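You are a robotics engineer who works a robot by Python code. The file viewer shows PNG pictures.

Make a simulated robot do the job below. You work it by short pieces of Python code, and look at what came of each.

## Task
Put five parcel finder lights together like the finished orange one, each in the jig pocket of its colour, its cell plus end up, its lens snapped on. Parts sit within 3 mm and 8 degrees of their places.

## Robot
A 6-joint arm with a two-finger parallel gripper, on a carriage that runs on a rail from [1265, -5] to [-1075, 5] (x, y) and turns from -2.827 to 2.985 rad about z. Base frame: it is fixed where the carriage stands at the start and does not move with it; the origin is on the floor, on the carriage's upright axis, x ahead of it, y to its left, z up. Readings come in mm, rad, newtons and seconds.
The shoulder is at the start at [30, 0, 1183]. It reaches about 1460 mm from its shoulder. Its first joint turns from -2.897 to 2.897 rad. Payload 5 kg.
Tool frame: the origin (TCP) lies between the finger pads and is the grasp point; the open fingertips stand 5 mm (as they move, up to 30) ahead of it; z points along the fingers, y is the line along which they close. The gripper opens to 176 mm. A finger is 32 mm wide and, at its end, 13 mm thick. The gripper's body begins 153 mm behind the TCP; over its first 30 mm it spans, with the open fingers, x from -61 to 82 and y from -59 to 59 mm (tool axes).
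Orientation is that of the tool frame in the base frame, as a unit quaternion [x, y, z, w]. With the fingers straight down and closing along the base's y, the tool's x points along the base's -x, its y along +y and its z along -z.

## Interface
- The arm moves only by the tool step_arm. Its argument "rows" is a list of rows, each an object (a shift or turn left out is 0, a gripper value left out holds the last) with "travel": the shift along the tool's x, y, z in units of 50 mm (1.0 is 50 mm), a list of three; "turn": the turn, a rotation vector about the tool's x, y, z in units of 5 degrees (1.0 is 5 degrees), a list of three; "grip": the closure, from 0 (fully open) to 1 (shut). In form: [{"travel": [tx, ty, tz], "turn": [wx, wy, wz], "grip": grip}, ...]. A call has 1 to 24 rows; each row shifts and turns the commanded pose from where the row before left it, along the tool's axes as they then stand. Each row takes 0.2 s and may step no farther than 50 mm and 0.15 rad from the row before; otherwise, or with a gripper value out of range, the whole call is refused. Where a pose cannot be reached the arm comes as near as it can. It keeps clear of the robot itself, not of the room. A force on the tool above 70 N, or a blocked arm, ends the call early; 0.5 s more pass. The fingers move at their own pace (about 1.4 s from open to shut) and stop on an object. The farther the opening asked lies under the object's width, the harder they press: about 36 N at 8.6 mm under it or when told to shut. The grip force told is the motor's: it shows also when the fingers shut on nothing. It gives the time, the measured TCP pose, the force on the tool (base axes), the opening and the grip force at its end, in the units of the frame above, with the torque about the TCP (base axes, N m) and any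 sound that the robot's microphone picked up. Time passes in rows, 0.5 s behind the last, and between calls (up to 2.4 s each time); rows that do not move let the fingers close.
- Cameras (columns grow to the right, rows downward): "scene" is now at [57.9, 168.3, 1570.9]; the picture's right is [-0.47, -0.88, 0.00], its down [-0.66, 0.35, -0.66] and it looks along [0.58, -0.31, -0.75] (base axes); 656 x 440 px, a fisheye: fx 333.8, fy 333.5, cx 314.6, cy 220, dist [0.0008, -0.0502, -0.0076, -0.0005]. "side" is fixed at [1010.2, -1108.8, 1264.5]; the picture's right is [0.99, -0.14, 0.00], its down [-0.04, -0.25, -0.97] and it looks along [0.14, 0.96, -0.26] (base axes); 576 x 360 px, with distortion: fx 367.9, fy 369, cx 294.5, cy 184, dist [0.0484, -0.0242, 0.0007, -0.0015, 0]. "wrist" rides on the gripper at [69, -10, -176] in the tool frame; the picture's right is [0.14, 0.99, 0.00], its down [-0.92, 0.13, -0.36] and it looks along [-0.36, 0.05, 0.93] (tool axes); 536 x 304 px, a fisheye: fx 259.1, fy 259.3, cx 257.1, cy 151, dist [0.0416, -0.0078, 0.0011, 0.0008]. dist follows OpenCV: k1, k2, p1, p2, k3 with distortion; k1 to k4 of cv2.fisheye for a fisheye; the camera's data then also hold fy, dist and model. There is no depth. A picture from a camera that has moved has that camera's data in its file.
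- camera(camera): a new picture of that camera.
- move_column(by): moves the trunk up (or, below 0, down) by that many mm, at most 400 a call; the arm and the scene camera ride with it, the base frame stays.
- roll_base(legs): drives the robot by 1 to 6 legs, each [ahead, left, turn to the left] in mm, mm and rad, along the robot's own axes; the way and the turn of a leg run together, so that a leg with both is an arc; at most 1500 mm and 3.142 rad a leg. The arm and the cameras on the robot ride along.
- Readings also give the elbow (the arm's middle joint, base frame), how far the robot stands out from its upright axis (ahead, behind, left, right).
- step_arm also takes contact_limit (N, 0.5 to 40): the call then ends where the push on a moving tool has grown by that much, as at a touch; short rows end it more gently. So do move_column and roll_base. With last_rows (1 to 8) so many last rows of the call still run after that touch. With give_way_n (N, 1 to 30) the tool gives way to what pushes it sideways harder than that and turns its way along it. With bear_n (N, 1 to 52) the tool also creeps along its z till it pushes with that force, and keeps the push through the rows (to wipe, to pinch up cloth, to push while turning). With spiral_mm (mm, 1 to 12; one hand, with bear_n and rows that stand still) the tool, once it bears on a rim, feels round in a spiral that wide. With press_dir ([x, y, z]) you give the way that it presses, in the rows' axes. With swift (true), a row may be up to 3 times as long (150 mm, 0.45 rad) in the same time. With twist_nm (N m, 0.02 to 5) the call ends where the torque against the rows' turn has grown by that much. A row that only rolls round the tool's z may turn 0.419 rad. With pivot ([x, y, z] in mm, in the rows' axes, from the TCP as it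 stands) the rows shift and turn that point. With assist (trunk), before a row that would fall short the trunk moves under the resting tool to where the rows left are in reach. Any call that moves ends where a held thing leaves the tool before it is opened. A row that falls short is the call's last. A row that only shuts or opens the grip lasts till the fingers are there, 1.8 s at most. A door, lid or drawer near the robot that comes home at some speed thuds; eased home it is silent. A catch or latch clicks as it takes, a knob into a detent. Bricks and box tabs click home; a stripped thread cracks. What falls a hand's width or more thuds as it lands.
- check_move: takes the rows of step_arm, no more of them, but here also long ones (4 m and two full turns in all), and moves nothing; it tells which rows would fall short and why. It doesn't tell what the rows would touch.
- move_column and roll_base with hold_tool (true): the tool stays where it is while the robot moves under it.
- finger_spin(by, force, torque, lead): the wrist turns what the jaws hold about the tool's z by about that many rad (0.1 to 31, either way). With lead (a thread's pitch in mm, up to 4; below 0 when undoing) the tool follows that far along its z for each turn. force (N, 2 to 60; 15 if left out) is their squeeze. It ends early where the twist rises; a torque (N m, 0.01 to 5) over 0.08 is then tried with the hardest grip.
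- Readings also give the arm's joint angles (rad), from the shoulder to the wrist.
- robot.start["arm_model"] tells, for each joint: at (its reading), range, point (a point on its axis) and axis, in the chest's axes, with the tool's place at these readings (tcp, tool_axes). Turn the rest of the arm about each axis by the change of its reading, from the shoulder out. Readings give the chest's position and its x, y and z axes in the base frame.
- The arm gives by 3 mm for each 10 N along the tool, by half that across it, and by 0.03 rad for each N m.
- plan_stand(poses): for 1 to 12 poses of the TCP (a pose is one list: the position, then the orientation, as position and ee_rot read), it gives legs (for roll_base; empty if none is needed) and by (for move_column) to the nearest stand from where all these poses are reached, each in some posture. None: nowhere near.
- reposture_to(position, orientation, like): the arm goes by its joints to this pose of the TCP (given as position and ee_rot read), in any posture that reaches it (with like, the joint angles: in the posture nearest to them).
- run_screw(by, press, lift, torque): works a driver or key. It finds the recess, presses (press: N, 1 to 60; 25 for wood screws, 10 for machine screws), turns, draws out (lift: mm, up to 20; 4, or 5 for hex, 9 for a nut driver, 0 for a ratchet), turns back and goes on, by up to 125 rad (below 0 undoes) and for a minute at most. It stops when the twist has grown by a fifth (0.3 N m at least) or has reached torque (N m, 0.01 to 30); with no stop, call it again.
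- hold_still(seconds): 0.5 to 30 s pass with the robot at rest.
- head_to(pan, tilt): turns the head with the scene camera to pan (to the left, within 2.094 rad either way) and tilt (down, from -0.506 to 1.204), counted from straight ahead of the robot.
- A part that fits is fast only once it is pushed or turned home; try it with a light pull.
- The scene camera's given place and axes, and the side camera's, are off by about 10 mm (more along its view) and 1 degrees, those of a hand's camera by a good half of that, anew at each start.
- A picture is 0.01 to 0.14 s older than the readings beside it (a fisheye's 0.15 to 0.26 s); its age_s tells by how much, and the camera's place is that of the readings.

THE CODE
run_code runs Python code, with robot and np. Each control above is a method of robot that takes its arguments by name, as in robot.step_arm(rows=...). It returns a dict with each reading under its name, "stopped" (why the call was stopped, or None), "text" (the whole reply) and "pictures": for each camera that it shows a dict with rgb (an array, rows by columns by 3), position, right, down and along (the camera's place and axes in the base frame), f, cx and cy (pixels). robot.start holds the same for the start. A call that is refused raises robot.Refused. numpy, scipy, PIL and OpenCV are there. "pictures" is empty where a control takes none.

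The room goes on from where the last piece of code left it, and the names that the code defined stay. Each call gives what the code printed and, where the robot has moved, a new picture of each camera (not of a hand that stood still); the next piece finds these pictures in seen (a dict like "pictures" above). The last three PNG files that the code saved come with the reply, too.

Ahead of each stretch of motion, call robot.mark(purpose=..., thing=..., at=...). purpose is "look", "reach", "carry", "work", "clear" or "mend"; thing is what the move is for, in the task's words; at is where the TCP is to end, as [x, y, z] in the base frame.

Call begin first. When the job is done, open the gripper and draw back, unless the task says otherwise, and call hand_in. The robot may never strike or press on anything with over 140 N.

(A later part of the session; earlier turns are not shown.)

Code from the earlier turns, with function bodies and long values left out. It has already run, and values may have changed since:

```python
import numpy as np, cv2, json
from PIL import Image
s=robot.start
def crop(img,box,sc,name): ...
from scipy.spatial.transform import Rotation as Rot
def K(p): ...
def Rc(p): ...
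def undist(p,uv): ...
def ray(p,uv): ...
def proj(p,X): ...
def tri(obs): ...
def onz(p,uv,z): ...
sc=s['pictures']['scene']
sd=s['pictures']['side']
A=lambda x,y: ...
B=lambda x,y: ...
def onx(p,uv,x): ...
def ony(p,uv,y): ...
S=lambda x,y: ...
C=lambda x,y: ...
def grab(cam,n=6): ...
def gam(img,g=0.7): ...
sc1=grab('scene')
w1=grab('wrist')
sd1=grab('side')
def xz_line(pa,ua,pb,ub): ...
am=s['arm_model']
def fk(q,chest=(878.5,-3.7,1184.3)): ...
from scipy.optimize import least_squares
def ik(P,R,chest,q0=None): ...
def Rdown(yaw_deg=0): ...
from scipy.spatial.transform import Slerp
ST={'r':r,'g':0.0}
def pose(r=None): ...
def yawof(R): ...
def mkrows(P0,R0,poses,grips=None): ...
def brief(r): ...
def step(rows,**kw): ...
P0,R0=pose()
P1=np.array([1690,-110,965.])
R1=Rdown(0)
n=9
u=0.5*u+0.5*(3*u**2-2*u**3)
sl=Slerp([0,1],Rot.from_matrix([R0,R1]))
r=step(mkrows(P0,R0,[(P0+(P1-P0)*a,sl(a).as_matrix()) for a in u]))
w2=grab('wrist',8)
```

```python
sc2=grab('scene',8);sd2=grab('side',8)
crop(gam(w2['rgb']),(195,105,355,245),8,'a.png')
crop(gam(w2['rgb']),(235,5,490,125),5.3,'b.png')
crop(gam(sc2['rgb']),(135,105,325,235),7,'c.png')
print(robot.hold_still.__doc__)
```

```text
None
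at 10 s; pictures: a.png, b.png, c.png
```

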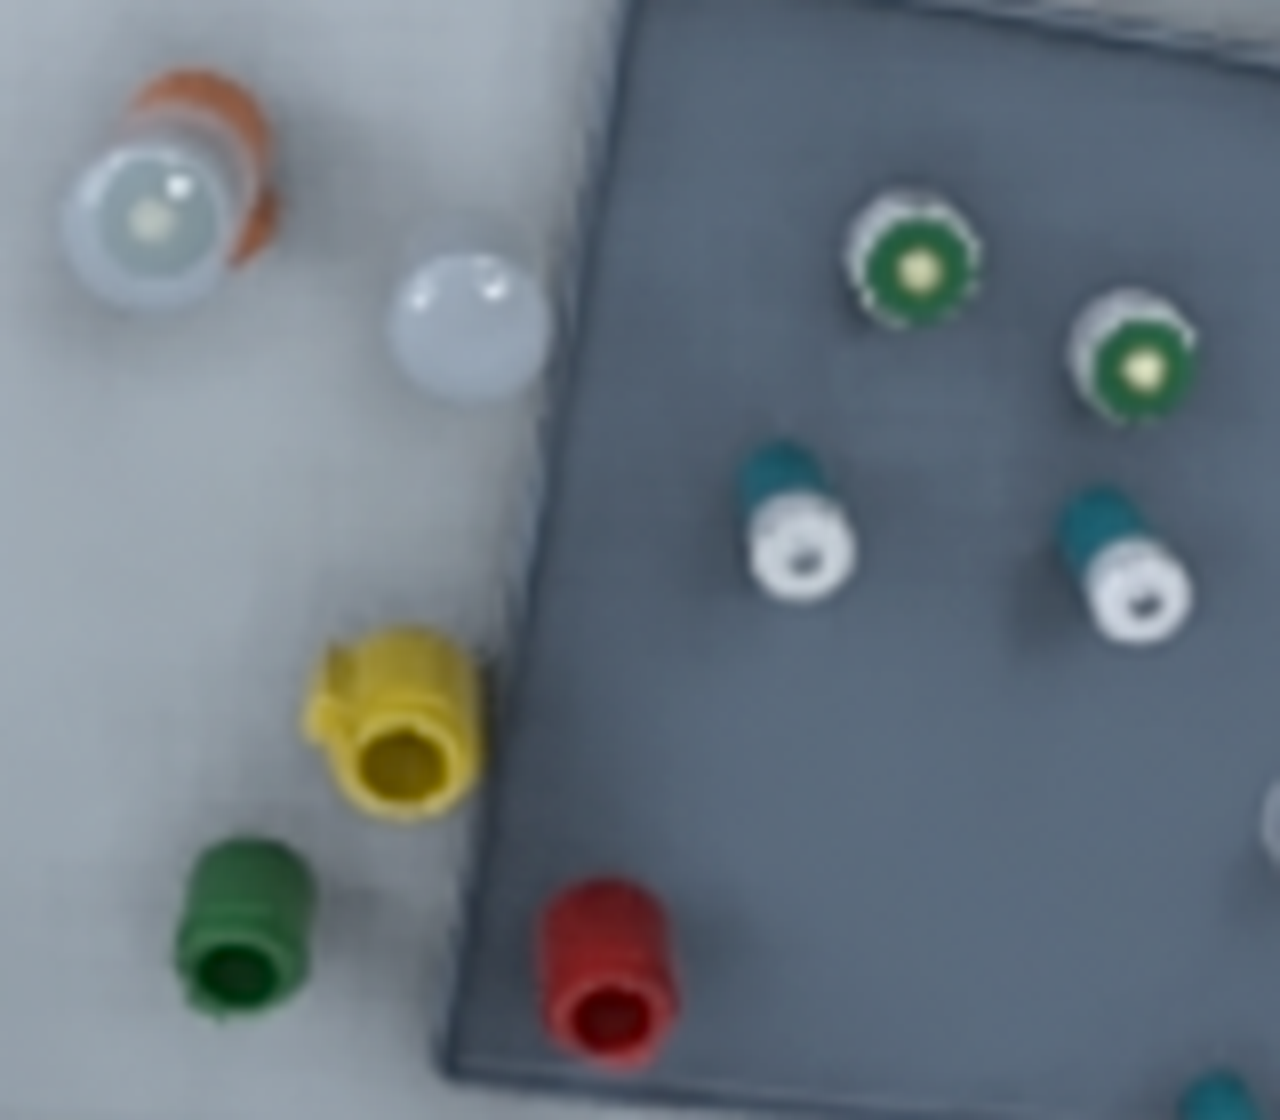

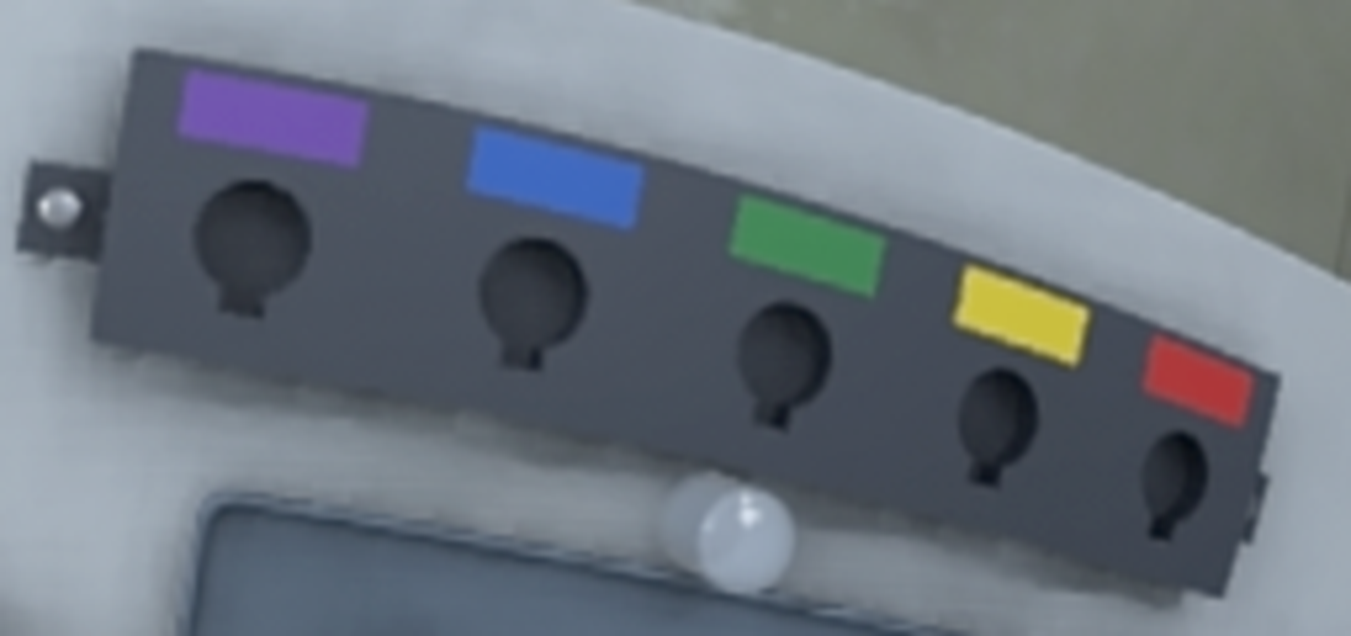

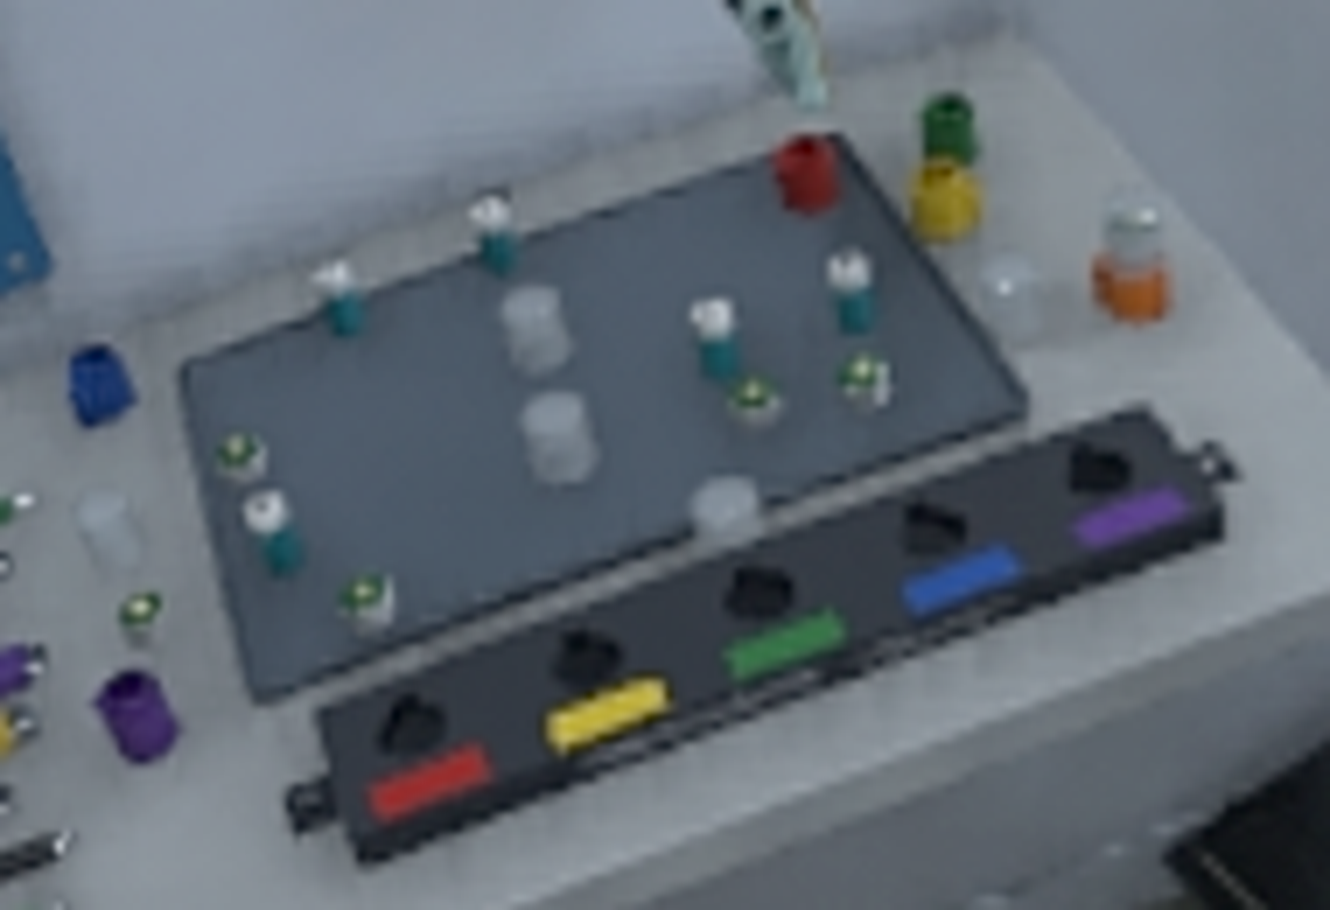

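```python
VIEWS={'w1':w1,'w2':w2,'sc1':sc1,'sc2':sc2,'sd':sd2}
KIND={'w1':'w','w2':'w','sc1':'sc','sc2':'sc','sd':'sd'}
OFF={k:np.zeros(6) for k in('w','sc','sd')}
def corr(p,off):
    R=Rc(p);q=dict(p);q['position']=np.array(p['position'])+R@off[:3];R2=R@Rot.from_rotvec(off[3:]).as_matrix()
    q['right'],q['down'],q['along']=R2.T;return q
def cam(v): return corr(VIEWS[v],OFF[KIND[v]])
def cp(o,sca): return lambda x,y:np.array((o[0]+x/sca-.5,o[1]+y/sca-.5))
def blob(p,uv,rad,score=None):
    im=p['f32'];u,v=int(round(uv[0])),int(round(uv[1]))
    y0,y1,x0,x1=max(v-rad,0),v+rad+1,max(u-rad,0),u+rad+1
    pa=im[y0:y1,x0:x1];c=im[v-1:v+2,u-1:u+2].reshape(-1,3).mean(0) 
    bg=np.median(np.r_[pa[0],pa[-1],pa[:,0],pa[:,-1]],0)
    d=c-bg;w=((pa-bg)@d)/(d@d);res=np.linalg.norm(pa-bg-w[...,None]*d,axis=2)
    m=((w>.5)&(res<.45*np.linalg.norm(d))).astype(np.uint8);n,l=cv2.connectedComponents(m);m=(l==l[v-y0,u-x0]).astype(np.uint8)
    m=cv2.dilate(m,np.ones((3,3)));w=np.clip((w-.15)/.7,0,1)*m
    Y,X=np.mgrid[y0:y0+pa.shape[0],x0:x0+pa.shape[1]];return np.array([(w*X).sum(),(w*Y).sum()])/w.sum()
OBS=[]
def add(v,name,uv,sig): OBS.append((v,name,np.array(uv,float),sig))
a=cp((195,105),8);b=cp((235,5),5.3);c=cp((135,105),7);e=cp((145,130),7);f=cp((300,110),5.5);g=cp((380,185),8);h=cp((0,0),2.5)
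cols=['purple','blue','green','yellow','red']
for v,fn,pts,rad in[('w2',b,[(272,118),(555,178),(807,246),(1021,315),(1198,380)],22),('w1',f,[(553,194),(710,222),(843,249),(957,272),(1057,291)],13),('sc2',c,[(1130,517),(962,580),(785,645),(608,715),(430,783)],11),('sc1',e,[(1078,585),(927,645),(771,705),(615,768),(457,832)],11),('sd',g,[(355,425),(272,362),(198,298),(132,247),(72,197)],8)]:
    for n,q in zip(cols,pts):
        uv=blob(VIEWS[v],fn(*q),rad);add(v,'lab_'+n,uv,.3)
        if np.linalg.norm(uv-fn(*q))>1:print(v,n,uv-fn(*q))
man={'led1':dict(w2=a(918,270),sc2=c(862,373),sc1=e(832,437),sd=g(610,360)),
'led2':dict(w2=a(1143,370),sc2=c(752,393),sc1=e(735,452),sd=g(575,320)),
'led3':dict(w2=h(1099,369),w1=f(948,531),sc2=c(365,592),sc1=e(385,645),sd=g(303,188)),
'led4':dict(sc2=c(240,450),sc1=e(257,494),sd=g(502,158)),
'led5':dict(w2=h(1162,446),w1=f(1014,614),sc2=c(140,607),sc1=e(178,652),sd=g(310,135)),
'cell1':dict(w2=a(802,558),w1=f(493,686),sc2=c(849,263),sc1=e(818,328),sd=g(742,314)),
'cell2':dict(w2=a(1145,602),sc2=c(713,311),sc1=e(693,374),sd=g(652,264)),
'cell3':dict(w2=h(877,633),w1=f(610,915),sc2=c(491,207),sc1=e(483,258),sd=g(843,200)),
'cell4':dict(w2=h(975,630),sc2=c(335,272),sc1=e(341,322),sd=g(731,150)),
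'cell5':dict(w2=h(1121,455),sc2=c(266,507),sc1=e(292,558),sd=g(376,128)),
'h_yellow':dict(w2=a(404,768),w1=f(303,779),sc2=c(942,165),sd=g(966,382)),
'h_green':dict(w2=a(237,975),w1=f(203,872),sc2=c(948,104),sc1=e(905,157),sd=g(1143,404)),
'h_red':dict(w2=a(612,1018),w1=f(367,872),sc2=c(806,146),sc1=e(773,201),sd=g(1000,328)),
'h_blue':dict(sc2=c(96,354),sc1=e(117,393),sd=g(620,92)),
'h_purple':dict(w2=h(1215,374),w1=f(1104,519),sc2=c(128,686),sc1=e(175,732),sd=g(182,104)),
'lens1':dict(w2=a(470,327),w1=f(376,598),sc2=c(1005,280),sc1=e(958,345),sd=g(760,398)),
'lens2':dict(w2=b(748,540),w1=f(775,441),sc2=c(725,500),sc1=e(711,566),sd=g(375,275)),
'lens3':dict(sc2=c(553,413),sc1=e(552,474),sd=g(504,220)),
'lens4':dict(w2=h(912,534),sc2=c(531,305),sc1=e(526,360),sd=g(684,219)),
'lens5':dict(sc2=c(103,510),sc1=e(137,558),sd=g(408,104)),
'orange':dict(w2=a(150,220),w1=f(280,582),sc2=c(1133,220),sd=g(820,407)),
'screw':dict(w2=b(58,207),sc2=c(1213,464),sc1=e(1148,524),sd=g(488,511)),
'shelfc':dict(sd=g(362,622)),
'trayA':dict(w2=a(447,1078),w1=f(255,892),sc2=c(837,131),sc1=e(802,180)),
'trayB':dict(w2=b(205,497),sc2=c(1027,408),sc1=e(986,464),sd=g(578,450)),
'trayC':dict(w2=h(1160,346),w1=f(1027,483),sc2=c(258,703),sc1=e(293,745),sd=g(210,178)),
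'jigA':dict(w2=b(135,48),w1=f(474,135),sc2=c(1222,505),sd=g(365,480)),
'jigB':dict(w2=b(1281,375),w1=f(1105,276),sd=g(27,178)),
'jigC':dict(w2=b(1222,597),w1=f(1047,421),sc2=c(316,710),sc1=e(348,763),sd=g(163,171)),
'jigD':dict(w2=b(92,338),sc2=c(1143,405),sc1=e(1085,472),sd=g(547,460))}
for n,d in man.items():
    if len(d)>1:
        for v,uv in d.items(): add(v,n,uv,.6)
PT={}
def BA(verbose=True):
    names=sorted({o[1] for o in OBS})
    for n in names:
        if n not in PT: PT[n]=tri([(cam(o[0]),o[2]) for o in OBS if o[1]==n])[0]
    ks=list(OFF);vs=sorted({o[0] for o in OBS})
    by={v:[o for o in OBS if o[0]==v] for v in vs}
    idx={v:[names.index(o[1]) for o in by[v]] for v in vs};U={v:np.array([o[2] for o in by[v]]) for v in vs};SG={v:np.array([o[3] for o in by[v]])[:,None] for v in vs}
    pri={'w':np.r_[[4]*3,[.008]*3],'sc':np.r_[7,7,12,[.013]*3],'sd':np.r_[7,7,12,[.013]*3]}
    pv=np.r_[[.3]*3,[.001]*3]
    def un(x):
        off={k:x[6*i:6*i+6]*pri[k] for i,k in enumerate(ks)};n0=6*len(ks)
        dv={v:x[n0+6*i:n0+6*i+6]*pv for i,v in enumerate(vs)};return off,dv,x[n0+6*len(vs):].reshape(-1,3)
    def fres(x):
        off,dv,X=un(x);out=[x[:6*(len(ks)+len(vs))]]
        for v in vs: out.append(((proj(corr(VIEWS[v],off[KIND[v]]+dv[v]),X[idx[v]])-U[v])/SG[v]).ravel())
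        return np.concatenate(out)
    x0=np.r_[np.concatenate([OFF[k]/pri[k] for k in ks]),np.zeros(6*len(vs)),np.concatenate([PT[n] for n in names])]
    o=least_squares(fres,x0,loss='soft_l1',f_scale=2,x_scale='jac',max_nfev=30)
    off,dv,X=un(o.x);OFF.update(off);cov=np.linalg.inv(o.jac.T@o.jac);sg=np.sqrt(np.diag(cov))
    for i,n in enumerate(names):PT[n]=X[i]
    if verbose:
        for i,k in enumerate(ks):print(k,OFF[k][:3],np.degrees(OFF[k][3:]).round(2).tolist(),'+-',(sg[6*i:6*i+6]*pri[k])[:3],np.degrees((sg[6*i:6*i+6]*pri[k])[3:]).round(2).tolist())
        for v in vs:
            rr=proj(corr(VIEWS[v],off[KIND[v]]+dv[v]),X[idx[v]])-U[v];print(v,'rms %.2f'%np.sqrt((rr**2).mean()),dv[v][:3],[(by[v][i][1],rr[i].round(1).tolist()) for i in range(len(rr)) if np.linalg.norm(rr[i])>1.2])
        sx=sg[6*(len(ks)+len(vs)):].reshape(-1,3)
        for i,n in enumerate(names):print(n,X[i],sx[i])
BA()
```

```text
w [ 1.  -3.1 -1.7] [-0.3, 0.55, -0.68] +- [3.6 3.7 3.7] [0.28, 0.22, 0.2]
sc [-4.4 -2.4 11.8] [-1.46, -1.89, -0.13] +- [4.8 4.9 5.3] [0.32, 0.26, 0.23]
sd [ 5.5  0.9 -8.5] [0.22, -0.2, 0.2] +- [5.1 5.  5.8] [0.25, 0.2, 0.35]
sc1 rms 0.28 [ 0.1  0.  -0. ] []
sc2 rms 0.32 [-0.1 -0.   0. ] [('jigA', [0.2, 1.4])]
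sd rms 0.26 [ 0.  0. -0.] []
w1 rms 0.27 [ 0.1 -0.  -0.1] []
w2 rms 0.25 [-0.1  0.   0.1] []
cell1 [1771.9  -38.3  816.4] [4.5 4.  4.4]
cell2 [1771.3   26.5  816.7] [4.5 4.1 4.5]
cell3 [1910.2   96.5  816.6] [4.9 4.4 4.8]
cell4 [1905.5  177.5  816. ] [5.  4.5 4.9]
cell5 [1750.7  235.6  816.7] [4.5 4.4 4.6]
h_blue [1924.3  301.4  809.9] [5.8 4.9 5.4]
h_green [1884.  -127.5  808.5] [4.8 4.1 4.6]
h_purple [1681.4  310.5  810. ] [4.5 4.5 4.7]
h_red [1879.3  -52.4  812.7] [4.8 4.1 4.6]
h_yellow [1828.1 -101.7  810.8] [4.6 4.1 4.5]
jigA [1566.8 -119.5  793. ] [4.3 4.  4. ]
jigB [1566.5  239.   798.3] [4.4 5.1 5. ]
jigC [1639.   239.9  798.1] [4.4 4.3 4.5]
jigD [1640.1 -118.7  795.5] [4.3 4.  4.1]
lab_blue [1579.1  -12.5  797.6] [4.3 3.9 3.9]
lab_green [1578.8   59.8  797.9] [4.3 3.9 4. ]
lab_purple [1579.3  -84.4  797.6] [4.3 3.9 3.9]
lab_red [1578.4  204.8  797.8] [4.3 4.1 4.3]
lab_yellow [1578.8  132.4  797.6] [4.3 4.  4.2]
led1 [1723.4  -23.5  793.3] [4.5 4.  4.4]
led2 [1735.3   22.8  793.9] [4.5 4.1 4.4]
led3 [1700.   207.1  794.5] [4.5 4.3 4.6]
led4 [1826.3  244.4  794.8] [5.4 4.6 5.1]
led5 [1748.6  303.5  791.9] [4.6 4.6 4.8]
lens1 [1742.2 -100.3  803.9] [4.4 4.  4.4]
lens2 [1658.5   57.2  806.6] [4.3 4.  4.2]
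lens3 [1747.4  106.9  810.8] [4.9 4.2 4.7]
lens4 [1829.7   95.7  809.7] [4.7 4.3 4.7]
lens5 [1807.6  310.3  804.5] [5.4 4.7 5.3]
orange [1724.2 -155.5  826.4] [4.3 4.  4.2]
screw [1608.7 -132.9  781.9] [4.4 4.  4.1]
trayA [1924.   -80.3  784.5] [5.3 4.2 5.1]
trayB [1677.3  -83.   782.3] [4.4 4.  4.3]
trayC [1675.7  265.2  784.6] [4.5 4.5 4.7]
at 10 s; pictures: none, as the robot has not moved
```

```python
def gridcrop(img,box,sca,name,step=10,pts=None,g=0.7,lines=None,ret=False):
    x0,y0,x1,y1=box
    im=gam(img,g) if g else img
    M=np.array([[sca,0,-(x0-.5)*sca-.5],[0,sca,-(y0-.5)*sca-.5]],float)
    o=cv2.warpAffine(im,M,(int((x1-x0)*sca),int((y1-y0)*sca)),flags=cv2.INTER_CUBIC)
    T=lambda q:(np.array(q).reshape(-1,2)-[x0-.5,y0-.5])*sca-.5
    if pts is not None:
        for q in T(pts): cv2.drawMarker(o,(int(round(q[0])),int(round(q[1]))),(255,0,0),cv2.MARKER_CROSS,9,1)
    if lines is not None:
        for L in lines:
            col=(255,0,255)
            if isinstance(L,tuple): L,col=L
            cv2.polylines(o,[np.round(T(L)*16).astype(np.int32)],False,col,1,cv2.LINE_AA,4)
    if name: Image.fromarray(o).save(name)
    if ret: return o
gridcrop(w2['rgb'],(50,105,160,230),8,'a.png')
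gridcrop(w2['rgb'],(345,140,455,270),8,'b.png')
```

```text
at 10 s; pictures: a.png, b.png
```

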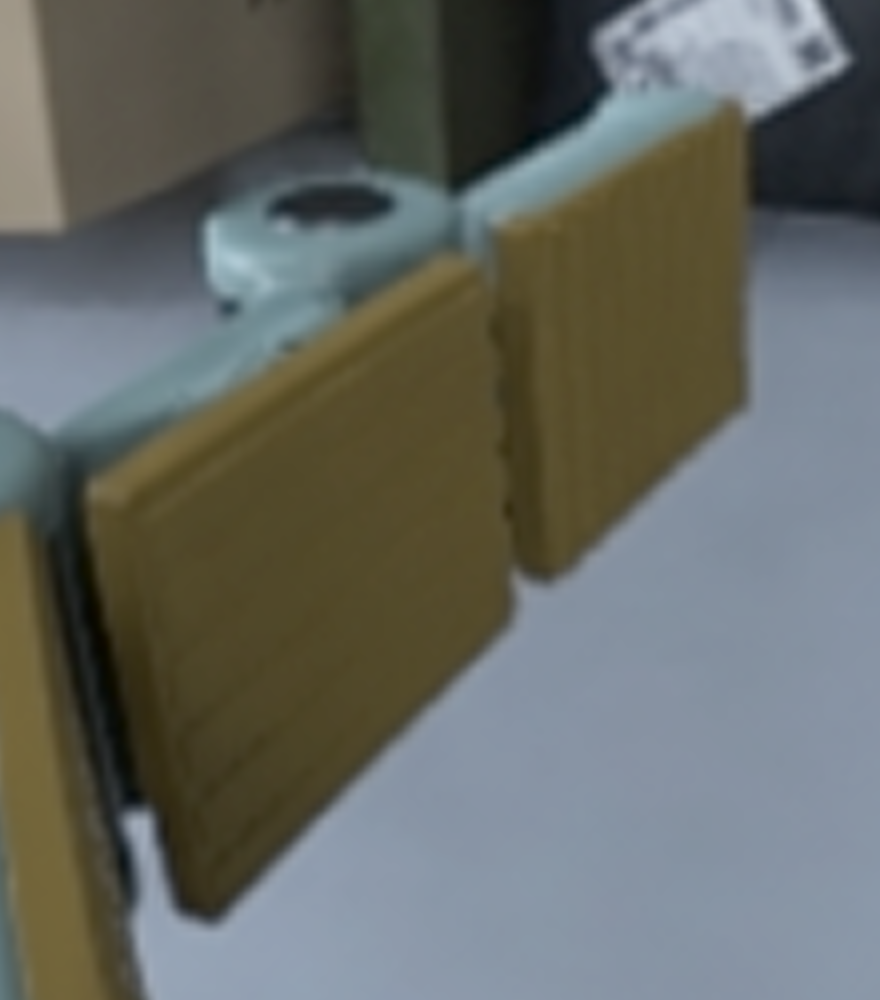

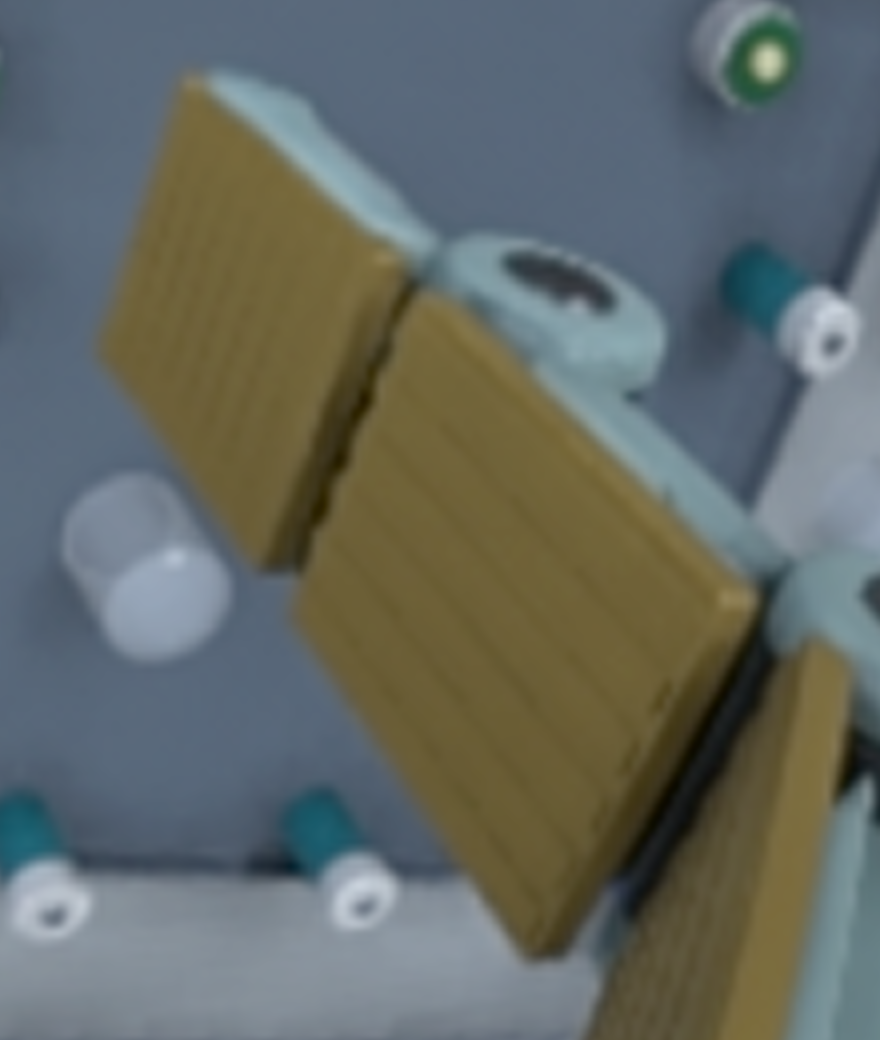

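```python
a_=cp((50,105),8);b_=cp((345,140),8)
L=[a_(*q) for q in[(742,103),(750,405),(535,228),(552,585),(483,272),(518,612),(125,500),(215,928)]]
Rr=[b_(*q) for q in[(180,78),(95,352),(378,262),(258,575),(412,298),(290,615),(725,602),(532,965)]]
Pt,Rt=w2['tcp']
def toolcam(p):
    Pt,Rt=p['tcp'];q=dict(p);q['position']=Rt.T@(p['position']-Pt);M=Rt.T@Rc(p);q['right'],q['down'],q['along']=M.T;return q
tc=toolcam(w2);print(tc['position'],Rc(tc).round(4).tolist())
def padpts(x,half=88.05):
    w1_,w2_,z0,z1,z2,z3=x;o=[]
    for sy in(-1,1):
        for z,w in((z0,w1_),(z1,w1_),(z2,w2_),(z3,w2_)):
            o+=[(w,sy*half,z),(-w,sy*half,z)]
    return np.array(o)
def fr(x): return np.r_[((proj(corr(tc,x[:6]),padpts(x[6:]))-np.array(L+Rr))/.4).ravel(),x[:3]/4,x[3:6]/.008]
o=least_squares(fr,np.r_[np.zeros(6),16,16,5,-30,-35,-75],x_scale='jac');sg=np.sqrt(np.diag(np.linalg.inv(o.jac.T@o.jac)))
print(o.x[:3],np.degrees(o.x[3:6]).round(2).tolist(),o.x[6:]);print(sg[:3],np.degrees(sg[3:6]).round(2).tolist(),sg[6:]);print((o.fun[:32]*.4).reshape(-1,2).T)
```

```text
[  71.    -8.5 -175.5] [[0.1378, -0.9225, -0.3606], [0.9905, 0.1285, 0.0498], [0.0004, -0.364, 0.9314]]
[-0.6  2.6  1. ] [0.93, 0.41, -0.45] [ 15.3  14.8   6.8 -35.5 -42.4 -86.2]
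[0.6 1.5 3.7] [0.13, 0.16, 0.05] [0.1 0.1 4.  4.  4.  4. ]
[[ 0.6 -0.5 -0.3  0.   0.8 -0.5  0.5 -0.6  0.3  0.3 -0.2  0.   0.1  0.2 -0.6  0. ]
 [-0.  -0.5  0.4  0.2 -0.8  0.7  0.3 -0.1 -0.   0.1 -0.7 -0.   0.1 -0.2  0.2  0.1]]
at 10 s; pictures: none, as the robot has not moved
```

```python
for i in range(3):
    rr=robot.camera(camera='wrist');p=rr['pictures']['wrist'];print({k:v for k,v in rr.items() if k!='pictures'});print(p['position'].tolist(),p['right'].tolist(),p['down'].tolist(),p['along'].tolist())
print(w2['position'].tolist(),w2['along'].tolist())
p=ST['r']['pictures']['wrist'];print(p['position'].tolist(),p['right'].tolist(),p['down'].tolist(),p['along'].tolist())
p0=dict(s['pictures']['wrist']);p0['tcp']=pose(s);t0=toolcam(p0);print(t0['position'].round(2).tolist(),Rc(t0).round(4).tolist())
p0=dict(p);p0['tcp']=pose();t0=toolcam(p0);print(t0['position'].round(2).tolist(),Rc(t0).round(4).tolist())
```

```text
{'stopped': None, 'text': 'taken', 'taken': ''}
[1624.2, -116.9, 1139.7] [-0.1398, 0.9902, 0.0004] [0.9244, 0.1303, 0.3585] [0.3549, 0.0505, -0.9336]
{'stopped': None, 'text': 'taken', 'taken': ''}
[1624.2, -116.9, 1139.7] [-0.1398, 0.9902, 0.0004] [0.9244, 0.1303, 0.3585] [0.3549, 0.0505, -0.9336]
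{'stopped': None, 'text': 'taken', 'taken': ''}
[1624.2, -116.9, 1139.7] [-0.1398, 0.9902, 0.0004] [0.9244, 0.1303, 0.3585] [0.3549, 0.0505, -0.9336]
[1624.2, -116.9, 1139.7] [0.3549, 0.0505, -0.9336]
Traceback (most recent call last):
  File "code14", line 5, in <module>
    p=ST['r']['pictures']['wrist'];print(p['position'].tolist(),p['right'].tolist(),p['down'].tolist(),p['along'].tolist())
      ~~~~~~~~~~~~~~~~~~~^^^^^^^^^
KeyError: 'wrist'
at 10 s; pictures: none, as the robot has not moved
```

```python
print(ST['r']['pictures'].keys())
r=robot.hold_still(seconds=0.5);ST['r']=r;print(r['text'])
p=robot.camera(camera='wrist')['pictures']['wrist'];print(p['position'].tolist(),p['right'].tolist(),p['down'].tolist(),p['along'].tolist())
p0=dict(s['pictures']['wrist']);p0['tcp']=pose(s);t0=toolcam(p0);print(t0['position'].round(2).tolist(),Rc(t0).round(4).tolist())
p0=dict(p);p0['tcp']=pose();t0=toolcam(p0);print(t0['position'].round(2).tolist(),Rc(t0).round(4).tolist())
print(fk(r['joint angles'],r['chest position'])[0])
```

```text
dict_keys([])
time: 10.3
position: [1694.0, -108.3, 963.8]
ee_rot: [-0.001, 1.0, 0.002, -0.002]
wrist_force: [-0.8, -0.5, 0.2]
mean force: [0.06, 0.05, 0.27]
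moment: [0.02, -0.01, -0.01]
grip_width: 176.1
grip_force: 0.0
joint angles: [0.129, 0.586, 0.0, 1.656, 0.003, 0.902, -0.138]
elbow: [1302.7, -60.2, 1556.5]
trunk travel left (down, up): [-5.0, 345.0]
robot x, y, heading: [876.7, -4.4, -0.004]
stands out: [877.0, 2183.0, 348.0, 247.0]
chest position: [877.8, -5.1, 1039.6]
chest axes: [[1.0, -0.005, 0.0], [0.005, 1.0, 0.0], [0.0, 0.0, 1.0]]
head pan, tilt: [-0.492, 0.845]
[1624.5, -118.4, 1139.0] [-0.1402, 0.9902, 0.0032] [0.9244, 0.1297, 0.3587] [0.3547, 0.0533, -0.9335]
[69.95, -9.4, -175.86] [[0.1384, -0.9222, -0.3612], [0.9904, 0.1292, 0.0498], [0.0007, -0.3646, 0.9312]]
[70.22, -9.26, -174.96] [[0.1382, -0.9232, -0.3585], [0.9904, 0.1293, 0.0488], [0.0013, -0.3619, 0.9322]]
[1693.6 -106.2  965.5]
at 10 s; pictures: scene, wrist, side
```

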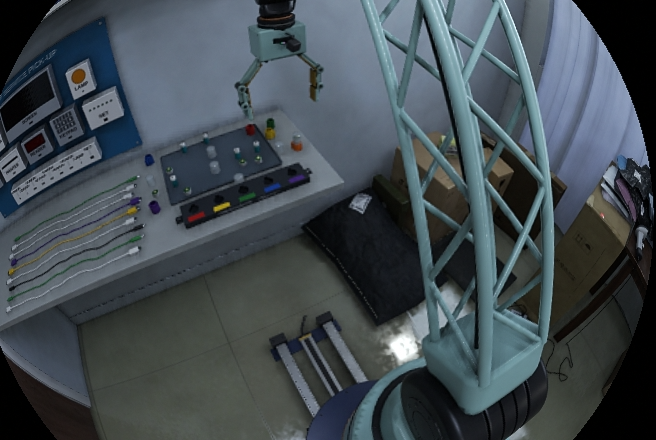

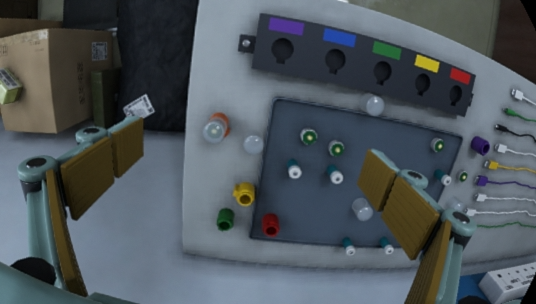

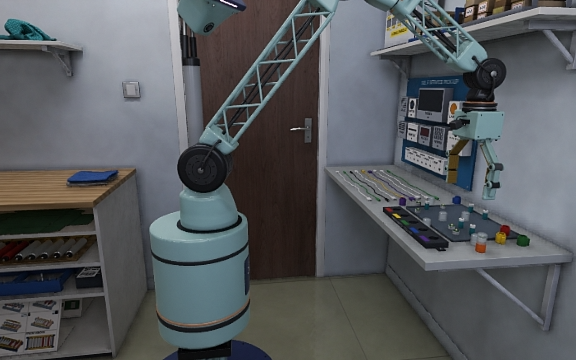

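```python
w3=grab('wrist',8);w3['tcp']=pose()
def shift(pa,pb,box):
    x0,y0,x1,y1=box
    A_=pa['f32'].mean(2).astype(np.float32);B_=pb['f32'].mean(2).astype(np.float32)
    W=np.array([[1,0,x0],[0,1,y0]],np.float32)
    cc,W=cv2.findTransformECC(A_[y0:y1,x0:x1],B_,W,cv2.MOTION_TRANSLATION,(3,100,1e-6),None,1);return (W[:,2]-[x0,y0]).round(2).tolist(),round(cc,4)
for bx in[(250,10,330,70),(400,50,480,110),(200,170,290,245),(285,120,350,190),(60,120,140,200),(380,170,440,230),(0,30,100,110)]: print(bx,shift(w2,w3,bx))
X=[PT['lab_purple'],PT['lab_red'],PT['h_yellow']]
print(proj(w3,X)-proj(w2,X))
# frame-to-frame jitter
fs=[robot.camera(camera='wrist')['pictures']['wrist'] for i in range(5)]
for p in fs: p['f32']=p['rgb'].astype(np.float32);print(p['age_s'],shift(w3,p,(200,170,290,245)),(p['f32']-w3['f32']).std().round(2))
```

```text
(250, 10, 330, 70) ([-0.15, -0.88], 0.9984)
(400, 50, 480, 110) ([-0.91, -0.88], 0.9977)
(200, 170, 290, 245) ([-0.17, -1.33], 0.9964)
(285, 120, 350, 190) ([-0.33, -1.23], 0.981)
(60, 120, 140, 200) ([-0.08, 0.01], 0.9959)
(380, 170, 440, 230) ([-0.19, -0.11], 0.9886)
(0, 30, 100, 110) ([-1.44, -0.95], 0.9878)
[[ 0.5 -0.1]
 [ 0.2  0. ]
 [ 0.3  0.2]]
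0.157 ([-0.01, 0.0], 0.9998) 0.84
0.157 ([0.0, 0.0], 0.9998) 2.23
0.157 ([-0.0, -0.01], 0.9998) 4.72
0.157 ([0.0, -0.0], 0.9998) 1.44
0.157 ([0.0, -0.01], 0.9998) 1.26
at 10 s; pictures: none, as the robot has not moved
```

```python
VIEWS['w3']=w3;KIND['w3']='w'
new=[]
for v,n,uv,sg_ in OBS:
    if v=='w2':
        u,vv=np.round(uv).astype(int);d,cc=shift(w2,w3,(max(u-9,0),max(vv-9,0),u+10,vv+10));new.append(('w3',n,uv+d,sg_))
    else:new.append((v,n,uv,sg_))
OBS[:]=new
BA(False);print(OFF['w'][:3],np.degrees(OFF['w'][3:]))
for n in['lab_green','h_green','h_blue','screw']:print(n,PT[n])
c1,cs,cw=cam('sc1'),cam('sd'),cam('w3')
for ua in [(400,130),(650,25),(100,315)]:
    print(xz_line(c1,C(*ua),cs,S(420,143))[0])
print('bracket',tri([(c1,C(945,72)),(cs,S(880,275))]))
print('NET',tri([(c1,C(550,603)),(cs,S(447,625))]),tri([(c1,C(528,522)),(cs,S(447,537))]))
print('panel',tri([(c1,C(618,695)),(cs,S(485,762))]))
print('shelf back corner',tri([(cam('sc2'),c(1015,30)),(cs,A(1195,508)),(cw,h(460,632))]))
print('shelf front corner',tri([(cam('sc2'),(342.5,182.5)),(cs,g(362,622)),(cam('w1'),(343,101.5))]))
for y in(-205,-150): print(ony(cs,S(755,58),y))
```

```text
[ 1.1 -4.2 -1. ] [-0.1  0.3 -0.8]
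lab_green [1576.1   55.7  794.9]
h_green [1881.  -130.2  805.2]
h_blue [1920.6  297.5  804.2]
screw [1606.1 -135.9  779.9]
[1790.2  298.7 1435. ]
[1798.8  134.4 1436.8]
[1795.9  546.5 1436.2]
bracket (array([1980.7,  -87.6, 1305.1]), [2.0, 2.0])
NET (array([1939.3,  329.5,  971.8]), [0.2, 0.2]) (array([1918.8,  316.8, 1065.5]), [2.0, 2.0])
panel (array([1989.8,  313.4,  821.2]), [1.3, 1.3])
shelf back corner (array([1984. , -203.8,  770.4]), [2.0, 5.1, 5.4])
shelf front corner (array([1522.5, -208.4,  772.1]), [2.5, 3.8, 5.1])
[1758.1 -205.  1431.1]
[1802.9 -150.  1440.9]
at 10 s; pictures: none, as the robot has not moved
```

```python
from scipy.ndimage import gaussian_filter
SS=3
def rays_box(p,box):
    x0,y0,x1,y1=box
    us=x0-.5+(np.arange((x1-x0)*SS)+.5)/SS;vs=y0-.5+(np.arange((y1-y0)*SS)+.5)/SS
    U,V=np.meshgrid(us,vs);n=undist(p,np.c_[U.ravel(),V.ravel()]);d=np.c_[n,np.ones(len(n))]
    return d/np.linalg.norm(d,axis=1)[:,None],U.shape
def cast(o,D,prims):
    # prims: ('cyl',id_side,id_top,r,z0,z1,rin,id_in,zfloor,id_floor) / ('box',ids(top,end,sideA,sideB),x0,x1,hw,z0,z1)
    N=len(D);T=np.full(N,np.inf);ID=np.zeros(N,int)
    a=D[:,0]**2+D[:,1]**2+1e-12;b=o[0]*D[:,0]+o[1]*D[:,1];c0=o[0]**2+o[1]**2
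    def hit(t,m,i):
        m=m&(t<T)&(t>0);T[m]=t[m];ID[m]=i
    def disc(z,r,rin,i):
        t=(z-o[2])/D[:,2];rr=(o[0]+t*D[:,0])**2+(o[1]+t*D[:,1])**2;hit(t,(rr<=r*r)&(rr>=rin*rin),i)
    def side(r,z0,z1,i,sg):
        q=b*b-a*(c0-r*r);t=(-b+sg*np.sqrt(np.maximum(q,0)))/a;z=o[2]+t*D[:,2];hit(t,(q>0)&(z>=z0)&(z<=z1),i)
    for pr in prims:
        if pr[0]=='cyl':
            _,i1,i2,r,z0,z1=pr[:6];rin=pr[6] if len(pr)>6 else 0
            side(r,z0,z1,i1,-1);disc(z1,r,rin,i2)
            if len(pr)>7: side(rin,pr[8],z1,pr[7],1);disc(pr[8],rin,0,pr[9])
        elif pr[0]=='box':
            _,ids,x0,x1,hw,z0,z1=pr
            for ax,val,i in((2,z1,ids[0]),(0,x1,ids[1]),(1,hw,ids[2]),(1,-hw,ids[3])):
                t=(val-o[ax])/np.where(abs(D[:,ax])<1e-9,1e-9,D[:,ax]);X=o+t[:,None]*D;e_=1e-6
                hit(t,(X[:,0]>=x0-e_)&(X[:,0]<=x1+e_)&(abs(X[:,1])<=hw+e_)&(X[:,2]>=z0-e_)&(X[:,2]<=z1+e_),i)
    return T,ID
class Patch:
    def __init__(s_,p,center,rad,height,mask=None,sig=0.65):
        s_.p=p;th=np.linspace(0,6.28,16);c_=np.array(center,float)
        pts=np.r_[c_+np.c_[rad*np.cos(th),rad*np.sin(th),0*th],c_+np.c_[rad*np.cos(th),rad*np.sin(th),0*th+height]]
        uv=proj(p,pts);H_,W_=p['f32'].shape[:2]
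        s_.box=box=(max(int(uv[:,0].min())-3,0),max(int(uv[:,1].min())-3,0),min(int(uv[:,0].max())+5,W_),min(int(uv[:,1].max())+5,H_))
        s_.d,s_.shape=rays_box(p,box);s_.img=p['f32'][box[1]:box[3],box[0]:box[2]]
        m=np.zeros(s_.img.shape[:2],np.uint8);cv2.fillConvexPoly(m,cv2.convexHull(np.round(uv-box[:2]).astype(np.int32)),1);m=cv2.dilate(m,np.ones((3,3)))>0
        if mask is not None: m&=~mask[box[1]:box[3],box[0]:box[2]]
        s_.m=m;s_.sig=sig;s_.w=np.ones(m.sum());s_.R=Rc(p);s_.o=np.array(p['position'],float)
    def render(s_,P,Rp,prims,curved,rsh):
        o=Rp.T@(s_.o-P);D=s_.d@(Rp.T@s_.R).T;T,ID=cast(o,D,prims)
        tg=-o[2]/D[:,2];bg=ID==0;X=o+np.where(bg,tg,T)[:,None]*D;rr=np.hypot(X[:,0],X[:,1])+1e-9;cx,sx=X[:,0]/rr,X[:,1]/rr
        sh=np.exp(-np.maximum(rr-rsh,0)/5)
        Bs=[bg,bg*X[:,0]/20,bg*X[:,1]/20,bg*sh,bg*sh*cx,bg*sh*sx]
        for i in range(1,max(ID.max(),1)+1):
            m=ID==i
            if not m.any(): continue
            Bs.append(m)
            if i in curved: Bs+=[m*cx,m*sx,m*(X[:,2]-X[m,2].mean())/10]
        Bs=np.stack(Bs,-1).astype(np.float32).reshape(*s_.shape,-1);h_,w_=s_.img.shape[:2]
        Bs=Bs.reshape(h_,SS,w_,SS,-1).mean((1,3));Bs=gaussian_filter(Bs,(s_.sig,s_.sig,0),mode='nearest')
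        A_=Bs[s_.m].astype(float);Y=s_.img[s_.m];Aw=A_*s_.w[:,None]
        co=np.linalg.solve(Aw.T@A_+.02*np.eye(A_.shape[1]),Aw.T@Y);s_.pred=Bs@co;s_.res=A_@co-Y
        return (s_.res*np.sqrt(s_.w)[:,None]).ravel()
    def reweight(s_):
        e_=np.linalg.norm(s_.res,axis=1);k=max(2.5*np.median(e_),8);s_.w=1/(1+(e_/(1.5*k))**2)
def Rz(d): return Rot.from_euler('z',d,degrees=True).as_matrix()
def gn(fun,x0,steps,iters=8,prior=None,rew=None):
    x=np.array(x0,float);steps=np.array(steps,float)
    for it in range(iters):
        r0=fun(x)
        if rew and it>0: rew();r0=fun(x)
        J=np.stack([(fun(x+np.eye(len(x))[i]*steps[i])-fun(x-np.eye(len(x))[i]*steps[i]))/2 for i in range(len(x))],1)
        s2=(r0**2).mean()*6;H=J.T@J/s2;g_=J.T@r0/s2
        if prior is not None:
            w=(steps/np.array(prior[1],float))**2;H=H+np.diag(w);g_=g_+w*(x-prior[0])/steps
        dx=-np.linalg.solve(H+1e-3*np.eye(len(x)),g_);dx=np.clip(dx,-4,4);x=x+dx*steps
        if abs(dx).max()<.04 and it>1:break
    r0=fun(x);return x,np.sqrt(np.diag(np.linalg.inv(H+1e-6*np.eye(len(x)))))*steps,np.sqrt((r0**2).mean())
def showp(ps,name,sca=8):
    tiles=[]
    for p in ps:
        t=np.vstack([p.img,np.clip(p.pred,0,255)*(.6+.4*p.m[...,None])]).astype(np.uint8);k=max(1,min(14,int(420/p.img.shape[0])))
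        tiles.append(cv2.resize(gam(t),None,fx=k,fy=k,interpolation=cv2.INTER_CUBIC))
    H_=max(t.shape[0] for t in tiles);Image.fromarray(np.hstack([np.pad(t,((0,H_-t.shape[0]),(0,4),(0,0))) for t in tiles])).save(name)
def hprims(d):
    R_,H1,Rn,H,Rb,Lx,Lw,Lz=d
    return [('cyl',1,2,R_,0,H1,Rn-.01),('cyl',3,4,Rn,H1,H,Rb,5,3,6),('box',(7,8,9,10),Rb+.5,Lx,Lw,0,Lz)]
HC={1,3,5,4}
HD=np.array([14.5,24,12.5,30,9,20,4,22.])
ZS=775.
import time;t0=time.time()
c_=PT['h_yellow'].copy();c_[2]=ZS
ps=[Patch(cam(v),c_,22,34) for v in('w3','w1','sd','sc2')]
def fun(x): return np.concatenate([p.render(x[:3],Rz(x[3]),hprims(x[4:]),HC,x[4]) for p in ps])
x,sg,rms=gn(fun,np.r_[c_,-105,HD],[.4,.4,.4,3]+[.4]*8,10,rew=lambda:[p.reweight() for p in ps])
print(x,sg,rms,time.time()-t0);showp(ps,'a.png')
```

```text
[1825.9 -103.9  778.9 -100.2   14.7   20.    12.5   27.7    8.1   18.9    6.2   19. ] [0.1 0.1 0.3 1.1 0.1 0.5 0.1 0.3 0.1 0.2 0.2 0.5] 9.426710285866921 9.106570720672607
at 10 s; pictures: a.png
```

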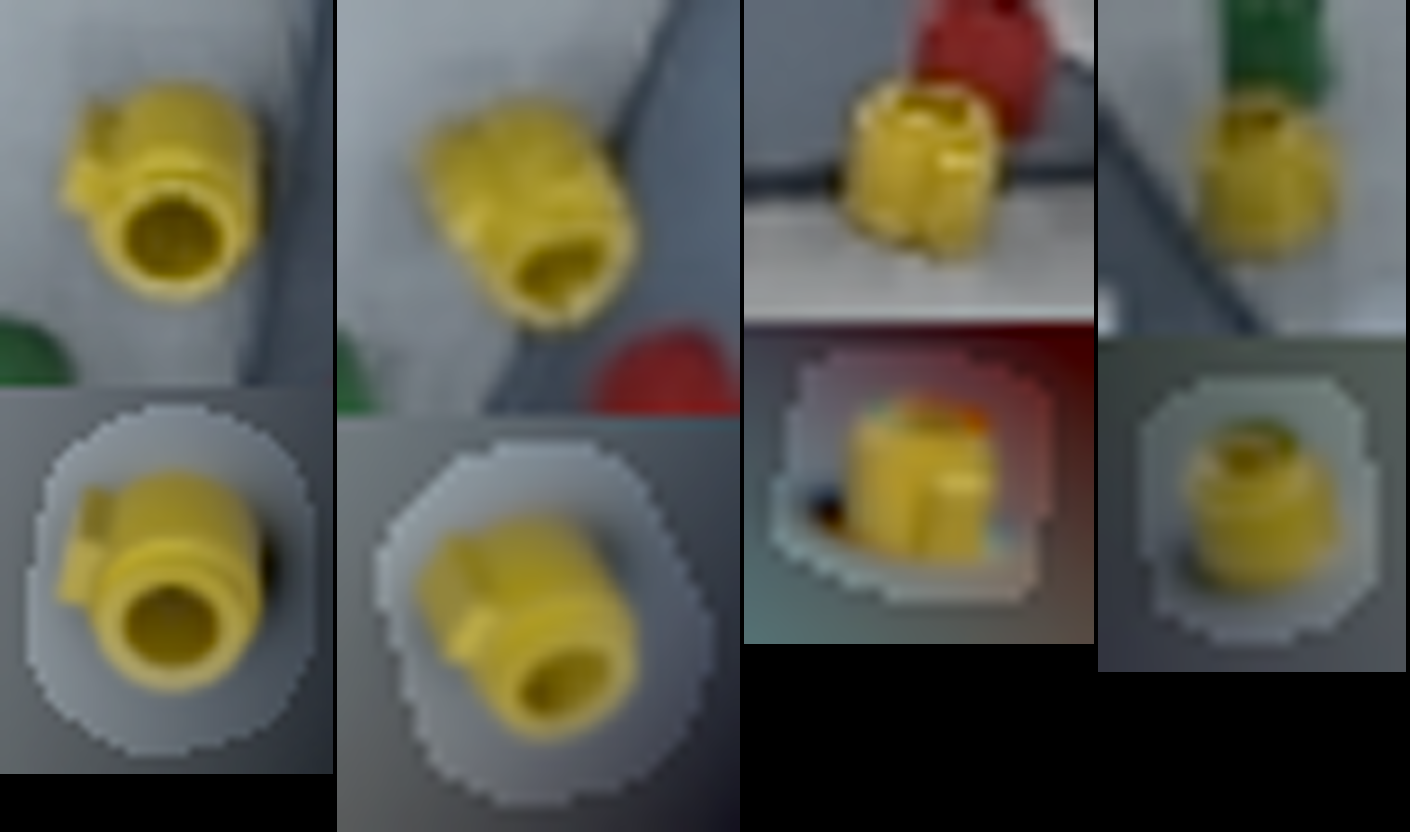

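```python
HD=np.array([14.6,21,12.5,29,8.2,19.3,5,20.]);ZS=777.5
HP={}
for n,vs,y0 in[('green',('w3','w1','sd','sc2'),-15),('red',('w3','w1','sc2','sc1'),10),('purple',('w3','w1','sd','sc2'),None),('blue',('sd','sc2','sc1'),180)]:
    c_=PT['h_'+n].copy();c_[2]=ZS+(1.5 if n=='red' else 0)
    ps=[Patch(cam(v),c_,21,32) for v in vs]
    def fun(x): return np.concatenate([p.render(x[:3],Rz(x[3]),hprims(HD),HC,HD[0]) for p in ps])
    ys=np.arange(-180,180,20);es=[np.sqrt((fun(np.r_[c_,y])**2).mean()) for y in ys];print(n,np.round(es,1))
    y0=ys[np.argmin(es)]
    x,sg,rms=gn(fun,np.r_[c_,y0],[.4,.4,.4,3],8,rew=lambda:[p.reweight() for p in ps]);print(n,x,sg,rms);HP[n]=x
    if n!='red':showp(ps,n+'.png')
HP['yellow']=np.array([1825.9,-103.9,778,-100.2])
```

```text
green [12.1 12.1 12.1 12.  11.6 10.8 10.3 10.1 10.1 10.7 11.7 11.7 11.6 11.5 11.4 11.5 11.8 11.9]
green [1880.6 -129.7  777.   -24.2] [0.1 0.1 0.1 2.1] 6.91221030358387
red [11.1 11.1 11.  10.9 10.7 10.6 10.6 10.7 10.8 10.9 10.8 10.8 10.8 10.8 10.9 10.9 11.  11. ]
red [1875.1  -55.6  783.   -81.9] [0.2 0.1 0.2 1.6] 4.879675980206232
purple [10.8 11.  11.4 11.4 11.4 11.5 11.1 10.8 10.6 10.6 10.9 10.8 10.7 10.8 10.9 10.8 10.7 10.7]
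purple [1678.9  307.4  778.1  -19.4] [0.1 0.2 0.2 1.5] 6.721122805564616
blue [8.  8.3 8.5 8.4 8.3 8.6 8.3 8.3 8.5 8.5 8.4 8.5 8.1 8.2 7.9 7.7 7.8 7.9]
blue [1922.1  301.3  773.4  140.8] [0.3 0.2 0.2 2. ] 4.9626725477401274
at 10 s; pictures: green.png, purple.png, blue.png
```

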